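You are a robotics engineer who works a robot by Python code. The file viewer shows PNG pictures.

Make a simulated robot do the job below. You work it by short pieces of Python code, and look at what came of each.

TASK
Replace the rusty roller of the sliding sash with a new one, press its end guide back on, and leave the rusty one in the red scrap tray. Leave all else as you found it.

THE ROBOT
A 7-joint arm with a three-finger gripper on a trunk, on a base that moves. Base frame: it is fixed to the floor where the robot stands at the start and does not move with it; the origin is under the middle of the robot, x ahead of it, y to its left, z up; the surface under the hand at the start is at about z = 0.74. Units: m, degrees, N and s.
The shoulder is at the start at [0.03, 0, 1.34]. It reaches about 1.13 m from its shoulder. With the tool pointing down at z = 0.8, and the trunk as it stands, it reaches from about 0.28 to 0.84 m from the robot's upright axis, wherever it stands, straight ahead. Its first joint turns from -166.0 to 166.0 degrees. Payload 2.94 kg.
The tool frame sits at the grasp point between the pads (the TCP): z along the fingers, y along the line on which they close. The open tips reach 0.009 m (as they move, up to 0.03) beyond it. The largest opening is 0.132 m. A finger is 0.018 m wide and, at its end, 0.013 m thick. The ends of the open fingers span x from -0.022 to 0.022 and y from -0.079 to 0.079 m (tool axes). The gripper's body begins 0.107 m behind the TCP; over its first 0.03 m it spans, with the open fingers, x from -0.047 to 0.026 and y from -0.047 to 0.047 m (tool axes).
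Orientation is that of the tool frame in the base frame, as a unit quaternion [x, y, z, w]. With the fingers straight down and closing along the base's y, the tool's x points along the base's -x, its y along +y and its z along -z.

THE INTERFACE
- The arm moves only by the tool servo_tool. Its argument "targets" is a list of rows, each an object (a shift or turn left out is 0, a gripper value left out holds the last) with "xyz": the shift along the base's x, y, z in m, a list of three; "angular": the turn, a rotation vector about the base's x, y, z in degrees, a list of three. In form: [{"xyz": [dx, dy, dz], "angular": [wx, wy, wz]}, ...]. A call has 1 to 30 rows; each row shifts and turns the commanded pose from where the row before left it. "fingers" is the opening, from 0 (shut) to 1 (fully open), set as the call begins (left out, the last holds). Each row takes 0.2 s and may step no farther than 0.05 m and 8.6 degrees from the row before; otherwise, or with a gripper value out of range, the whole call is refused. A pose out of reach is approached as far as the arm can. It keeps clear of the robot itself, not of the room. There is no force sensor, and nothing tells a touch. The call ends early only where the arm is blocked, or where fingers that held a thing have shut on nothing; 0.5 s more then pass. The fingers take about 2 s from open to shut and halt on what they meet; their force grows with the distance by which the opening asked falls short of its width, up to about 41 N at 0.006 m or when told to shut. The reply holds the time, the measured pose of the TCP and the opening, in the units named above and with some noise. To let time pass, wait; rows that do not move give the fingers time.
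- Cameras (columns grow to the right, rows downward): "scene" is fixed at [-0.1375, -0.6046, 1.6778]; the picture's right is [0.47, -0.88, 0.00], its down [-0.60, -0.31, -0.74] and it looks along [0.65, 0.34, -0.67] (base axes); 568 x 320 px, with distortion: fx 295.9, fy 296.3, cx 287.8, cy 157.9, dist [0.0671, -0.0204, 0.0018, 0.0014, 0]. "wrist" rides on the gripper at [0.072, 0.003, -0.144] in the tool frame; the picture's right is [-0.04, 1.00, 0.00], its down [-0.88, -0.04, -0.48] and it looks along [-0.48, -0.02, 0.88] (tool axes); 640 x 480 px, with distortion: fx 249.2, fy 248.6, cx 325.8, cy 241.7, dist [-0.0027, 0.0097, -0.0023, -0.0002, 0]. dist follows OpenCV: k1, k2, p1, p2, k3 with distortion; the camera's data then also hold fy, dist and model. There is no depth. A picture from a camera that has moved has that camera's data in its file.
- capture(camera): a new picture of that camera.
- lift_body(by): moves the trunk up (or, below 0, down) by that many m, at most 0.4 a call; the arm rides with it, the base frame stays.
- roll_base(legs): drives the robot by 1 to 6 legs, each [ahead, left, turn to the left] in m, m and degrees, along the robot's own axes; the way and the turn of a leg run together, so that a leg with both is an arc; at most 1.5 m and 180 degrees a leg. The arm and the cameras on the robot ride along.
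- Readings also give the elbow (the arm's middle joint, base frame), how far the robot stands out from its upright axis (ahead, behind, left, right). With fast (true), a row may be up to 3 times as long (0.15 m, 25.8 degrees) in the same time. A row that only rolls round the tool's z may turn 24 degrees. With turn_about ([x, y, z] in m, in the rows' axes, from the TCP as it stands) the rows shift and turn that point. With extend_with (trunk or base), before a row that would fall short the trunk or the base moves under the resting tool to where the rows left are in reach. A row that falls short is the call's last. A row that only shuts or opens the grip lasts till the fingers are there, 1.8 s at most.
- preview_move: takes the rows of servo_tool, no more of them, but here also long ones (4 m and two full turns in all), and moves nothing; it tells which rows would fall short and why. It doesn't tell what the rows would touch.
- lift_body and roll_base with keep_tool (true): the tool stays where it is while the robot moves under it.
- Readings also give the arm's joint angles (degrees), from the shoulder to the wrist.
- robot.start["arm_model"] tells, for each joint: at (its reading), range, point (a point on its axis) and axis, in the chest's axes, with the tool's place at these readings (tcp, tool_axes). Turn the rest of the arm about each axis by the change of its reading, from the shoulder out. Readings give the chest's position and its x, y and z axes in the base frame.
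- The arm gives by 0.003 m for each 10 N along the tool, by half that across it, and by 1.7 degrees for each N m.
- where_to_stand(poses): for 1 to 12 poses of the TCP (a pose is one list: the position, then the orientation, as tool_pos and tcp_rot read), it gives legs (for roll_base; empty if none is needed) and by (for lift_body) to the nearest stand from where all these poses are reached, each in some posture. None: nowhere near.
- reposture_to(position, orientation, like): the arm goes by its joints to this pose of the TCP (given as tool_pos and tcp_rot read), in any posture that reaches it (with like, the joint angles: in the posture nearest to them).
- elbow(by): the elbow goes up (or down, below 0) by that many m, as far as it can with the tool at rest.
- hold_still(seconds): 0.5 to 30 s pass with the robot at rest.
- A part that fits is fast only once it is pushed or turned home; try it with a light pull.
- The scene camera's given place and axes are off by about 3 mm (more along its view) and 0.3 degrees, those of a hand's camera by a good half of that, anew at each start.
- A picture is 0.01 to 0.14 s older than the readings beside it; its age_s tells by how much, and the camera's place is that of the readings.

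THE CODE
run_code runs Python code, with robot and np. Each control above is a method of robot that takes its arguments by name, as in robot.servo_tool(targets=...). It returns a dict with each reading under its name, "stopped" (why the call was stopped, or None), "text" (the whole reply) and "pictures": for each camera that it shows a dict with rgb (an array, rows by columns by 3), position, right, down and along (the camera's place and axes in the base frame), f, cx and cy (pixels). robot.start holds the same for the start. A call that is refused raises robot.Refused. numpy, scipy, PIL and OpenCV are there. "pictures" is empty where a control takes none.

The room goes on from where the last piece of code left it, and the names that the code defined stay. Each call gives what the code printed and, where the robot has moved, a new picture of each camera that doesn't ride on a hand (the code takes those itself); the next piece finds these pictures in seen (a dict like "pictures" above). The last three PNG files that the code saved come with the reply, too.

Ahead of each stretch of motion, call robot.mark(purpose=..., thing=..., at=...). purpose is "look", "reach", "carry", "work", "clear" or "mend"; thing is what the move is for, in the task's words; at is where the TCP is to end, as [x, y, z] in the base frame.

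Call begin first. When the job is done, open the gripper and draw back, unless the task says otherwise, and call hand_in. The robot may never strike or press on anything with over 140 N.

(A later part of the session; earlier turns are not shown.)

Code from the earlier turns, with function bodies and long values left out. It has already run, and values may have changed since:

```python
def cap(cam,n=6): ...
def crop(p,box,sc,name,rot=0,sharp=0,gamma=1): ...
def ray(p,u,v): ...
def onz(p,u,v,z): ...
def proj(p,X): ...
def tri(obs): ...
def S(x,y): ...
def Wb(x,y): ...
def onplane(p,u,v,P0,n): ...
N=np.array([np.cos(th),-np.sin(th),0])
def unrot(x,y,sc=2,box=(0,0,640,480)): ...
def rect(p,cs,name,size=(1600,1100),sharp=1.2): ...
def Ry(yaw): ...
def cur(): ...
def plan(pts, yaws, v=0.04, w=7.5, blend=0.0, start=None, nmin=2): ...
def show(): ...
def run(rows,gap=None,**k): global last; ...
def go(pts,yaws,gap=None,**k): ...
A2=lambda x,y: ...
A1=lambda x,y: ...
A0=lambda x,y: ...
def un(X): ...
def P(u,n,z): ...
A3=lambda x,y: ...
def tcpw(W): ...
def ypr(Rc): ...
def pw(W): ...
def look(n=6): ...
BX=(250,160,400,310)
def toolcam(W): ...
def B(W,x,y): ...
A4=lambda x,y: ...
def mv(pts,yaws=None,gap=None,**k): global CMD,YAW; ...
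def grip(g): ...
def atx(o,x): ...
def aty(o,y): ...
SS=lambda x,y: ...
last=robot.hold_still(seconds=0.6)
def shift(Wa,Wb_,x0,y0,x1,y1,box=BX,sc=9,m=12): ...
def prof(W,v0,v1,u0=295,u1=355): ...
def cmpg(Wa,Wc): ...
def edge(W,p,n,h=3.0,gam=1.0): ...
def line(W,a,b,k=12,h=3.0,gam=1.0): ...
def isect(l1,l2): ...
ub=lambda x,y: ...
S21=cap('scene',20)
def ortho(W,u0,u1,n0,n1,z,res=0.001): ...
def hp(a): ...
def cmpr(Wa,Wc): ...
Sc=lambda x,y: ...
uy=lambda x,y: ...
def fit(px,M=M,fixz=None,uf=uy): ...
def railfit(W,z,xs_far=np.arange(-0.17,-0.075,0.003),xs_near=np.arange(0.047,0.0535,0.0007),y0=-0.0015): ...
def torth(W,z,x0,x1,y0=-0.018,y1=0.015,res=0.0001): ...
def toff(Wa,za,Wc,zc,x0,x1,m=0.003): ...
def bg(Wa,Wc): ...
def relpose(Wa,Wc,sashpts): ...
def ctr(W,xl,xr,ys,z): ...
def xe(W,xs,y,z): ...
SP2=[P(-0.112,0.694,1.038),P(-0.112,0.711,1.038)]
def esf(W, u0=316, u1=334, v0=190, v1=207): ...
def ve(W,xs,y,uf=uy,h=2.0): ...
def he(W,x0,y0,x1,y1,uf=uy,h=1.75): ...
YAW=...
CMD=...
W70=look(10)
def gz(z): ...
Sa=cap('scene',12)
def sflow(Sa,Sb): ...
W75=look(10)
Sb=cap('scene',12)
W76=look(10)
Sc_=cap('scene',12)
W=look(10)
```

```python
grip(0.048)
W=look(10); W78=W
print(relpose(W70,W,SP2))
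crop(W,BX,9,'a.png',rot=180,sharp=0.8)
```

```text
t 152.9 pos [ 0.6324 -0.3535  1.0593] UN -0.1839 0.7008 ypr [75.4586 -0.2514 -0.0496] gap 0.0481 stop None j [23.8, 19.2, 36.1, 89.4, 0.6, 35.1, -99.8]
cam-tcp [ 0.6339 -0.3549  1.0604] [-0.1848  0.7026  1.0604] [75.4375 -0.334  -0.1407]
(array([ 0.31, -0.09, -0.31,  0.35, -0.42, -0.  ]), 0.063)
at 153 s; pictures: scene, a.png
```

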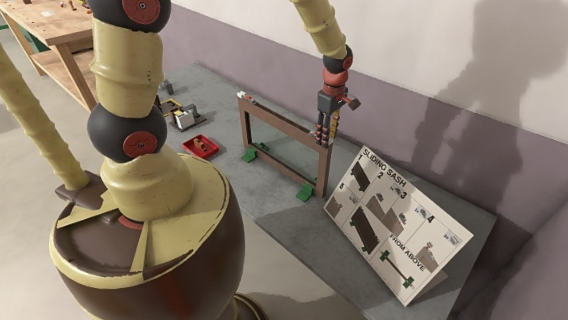

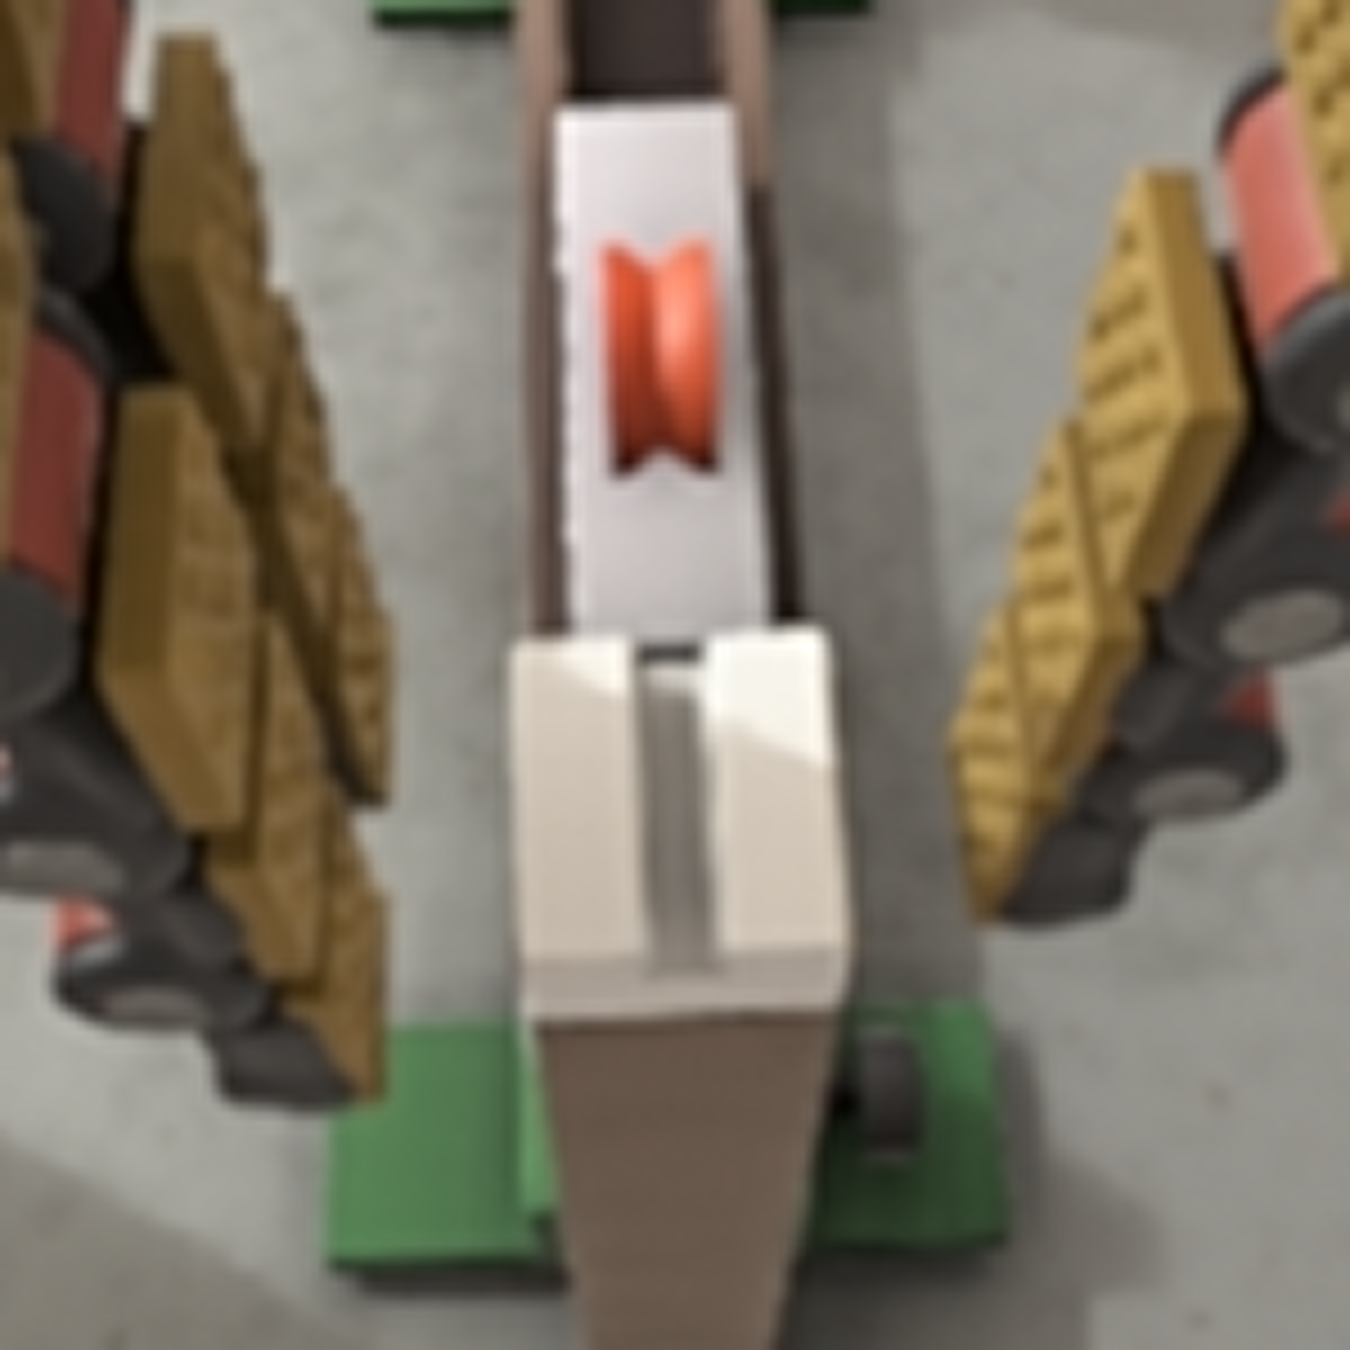

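```python
r=mv([gz(1.13),P(-0.19,0.60,1.2)],blend=0.02,gap=0.132,v=0.025)
W=look(10); W79=W
from PIL import Image
Image.fromarray(np.clip(W['rgb'],0,255).astype(np.uint8)).rotate(180).resize((1600,1200),Image.LANCZOS).save('a.png')
S=cap('scene',10)
im=Image.fromarray(np.clip(S['rgb'],0,255).astype(np.uint8))
im0=Image.fromarray(np.clip(robot.start['pictures']['scene']['rgb'],0,255).astype(np.uint8))
box=(140,50,400,230)
o=Image.new('RGB',(1300,1800))
o.paste(im0.crop(box).resize((1300,900),Image.LANCZOS),(0,0))
o.paste(im.crop(box).resize((1300,900),Image.LANCZOS),(0,900))
o.save('b.png')
```

```text
t 155.4 pos [ 0.5347 -0.3351  1.1988] UN -0.1905 0.6016 ypr [75.5287 -0.1609  0.0204] gap 0.1318 stop None j [26.3, -2.5, 32.8, 105.3, 0.2, 44.4, -102.0]
cmd [-0.19  0.6   1.2 ] 75.35
cam-tcp [ 0.535  -0.3349  1.1993] [-0.1903  0.6019  1.1993] [75.502   0.0022  0.0528]
at 155 s; pictures: scene, a.png, b.png
```

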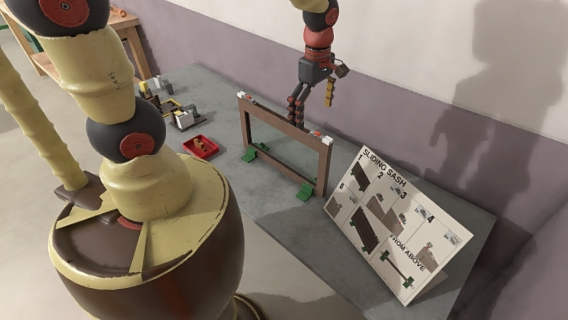

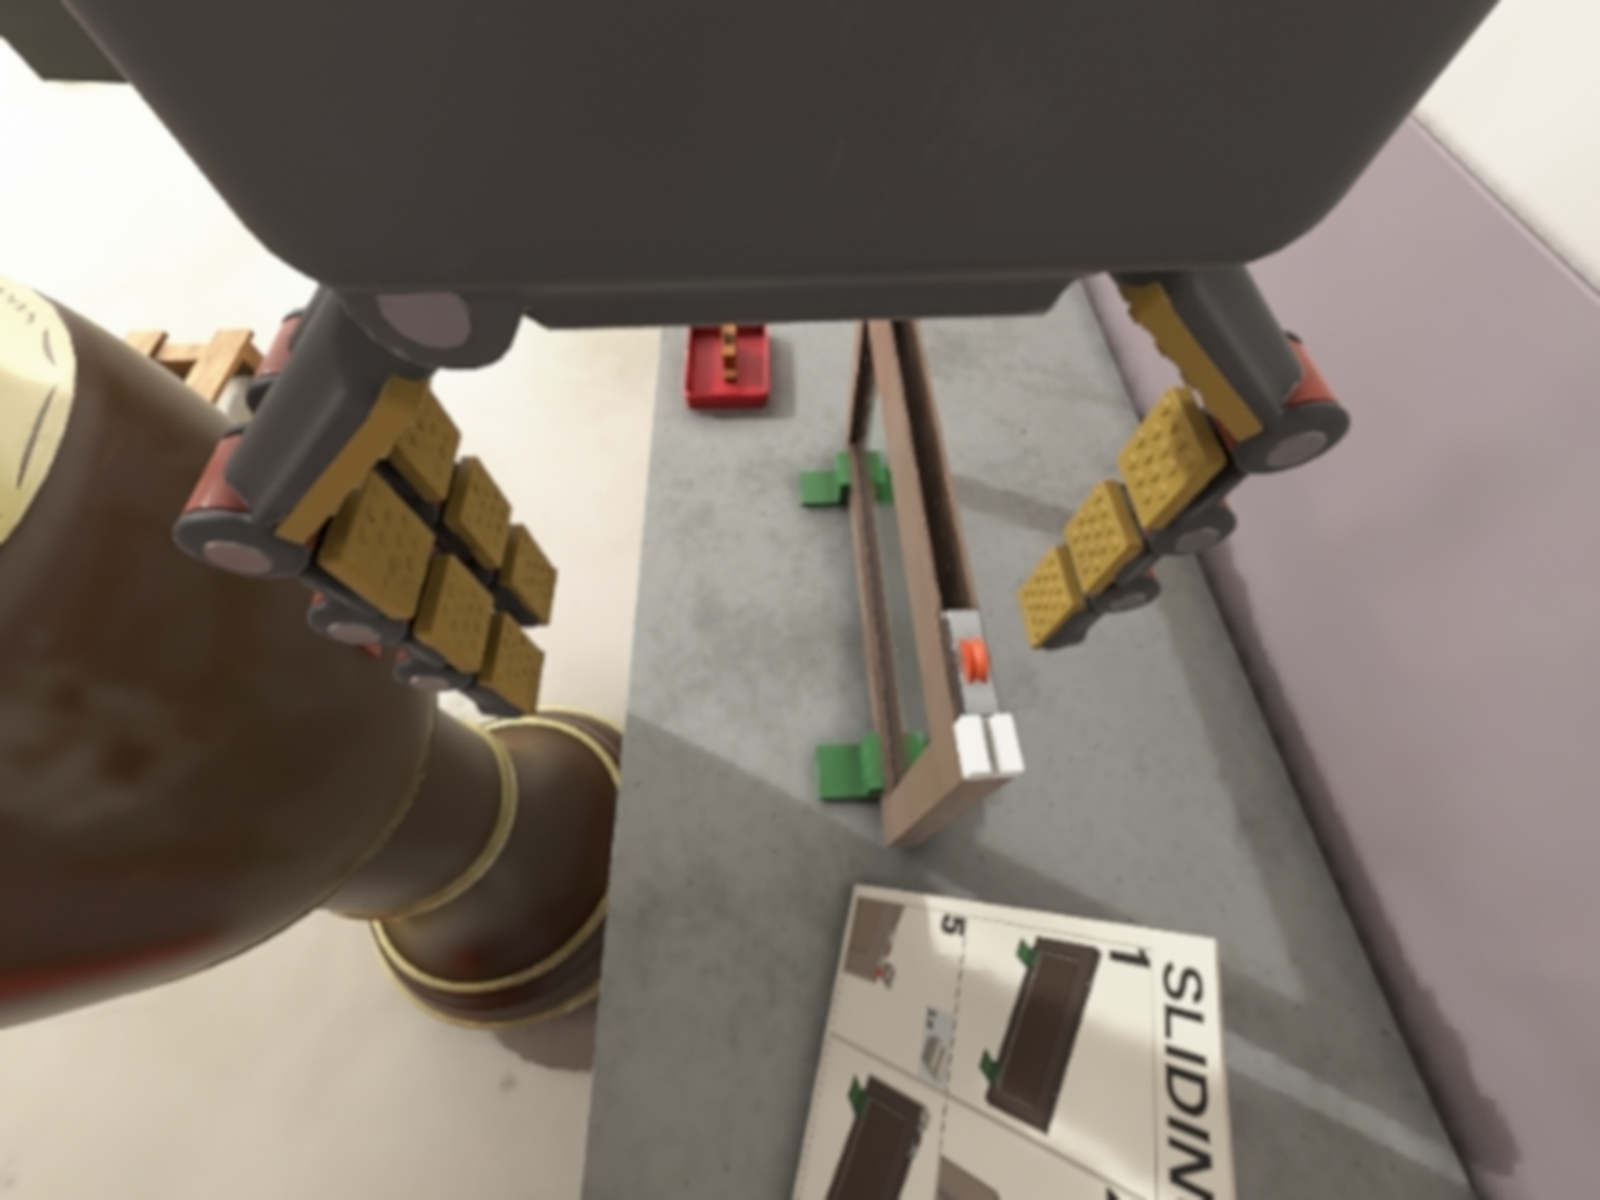

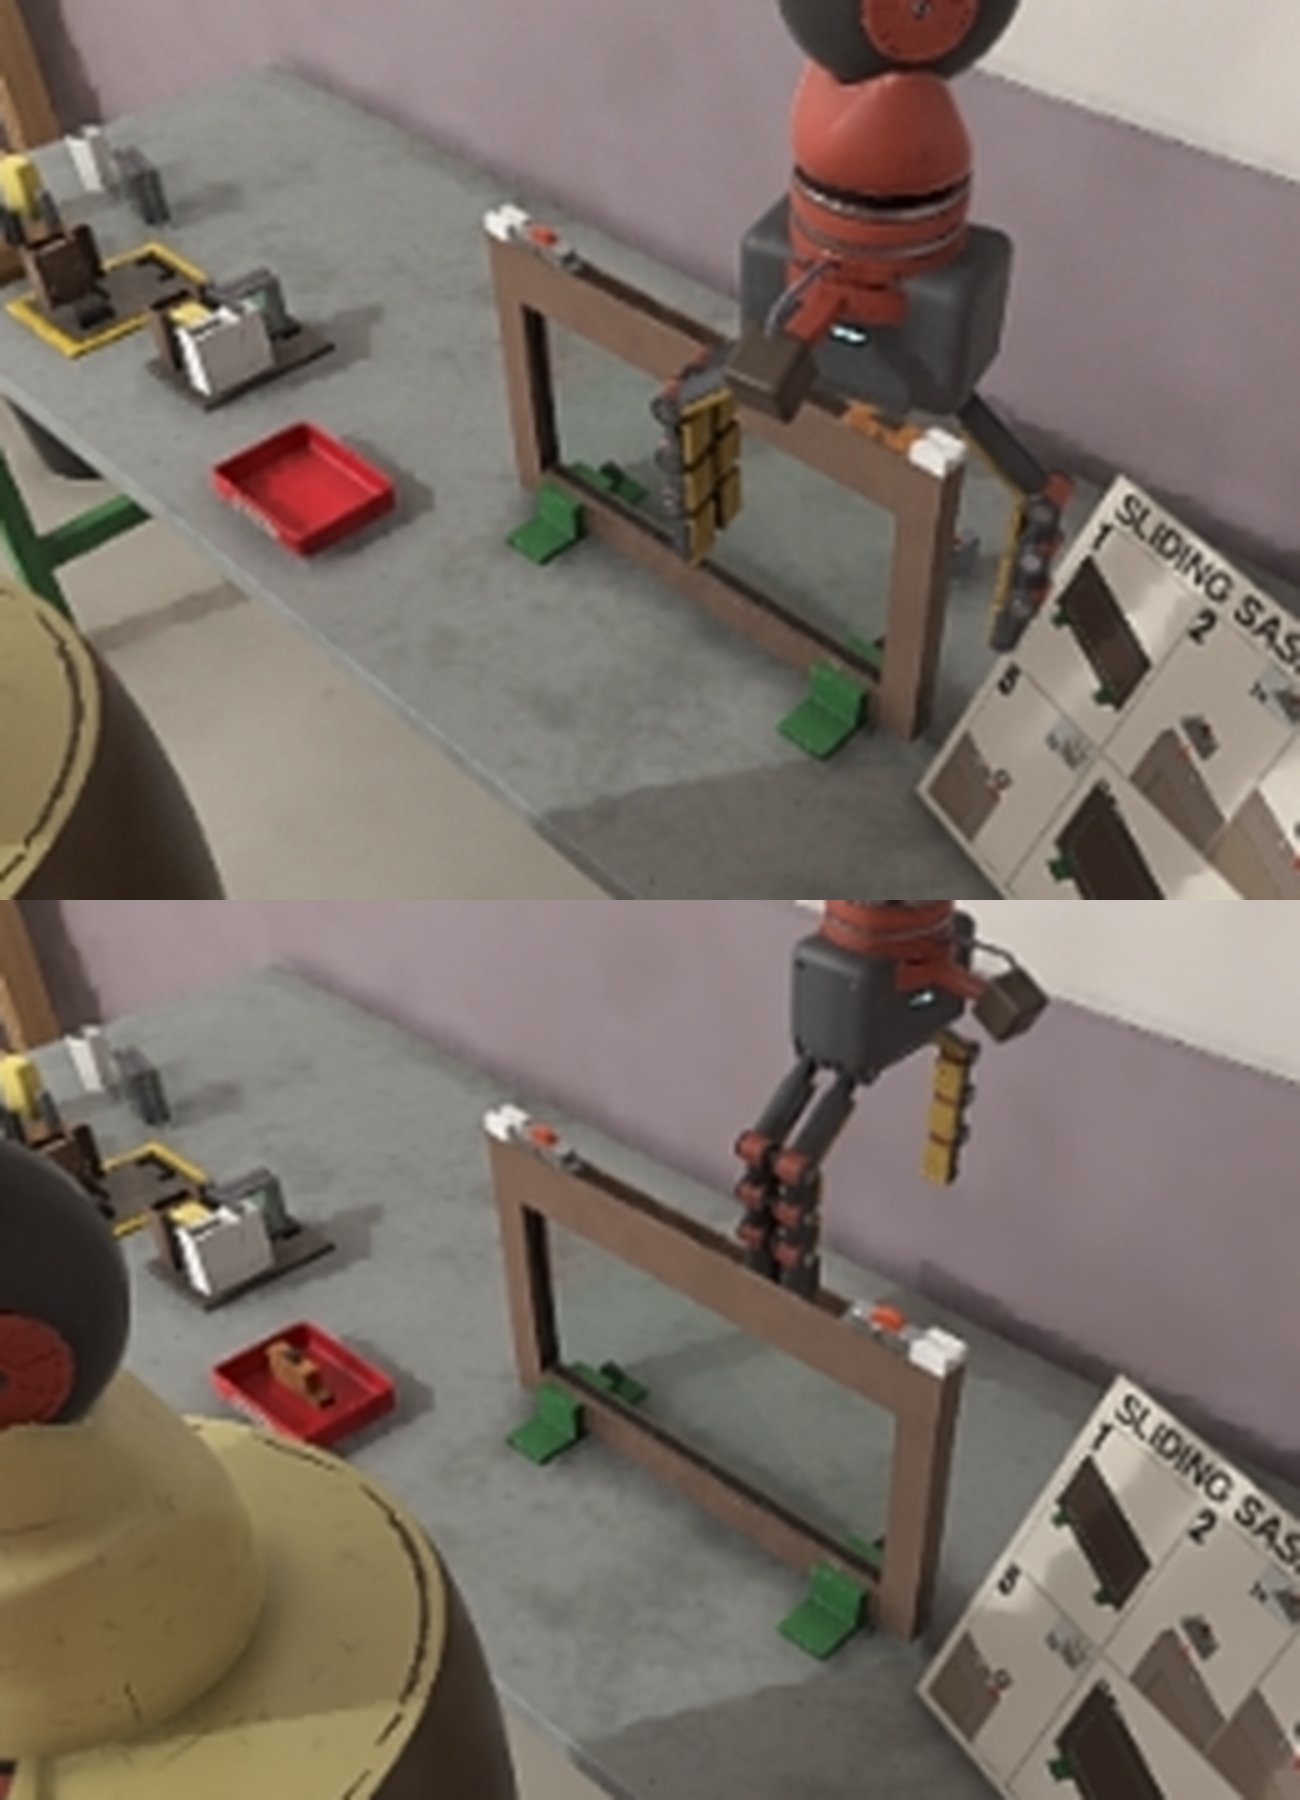

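Request:
hand_in()

```text
Handed in.
```

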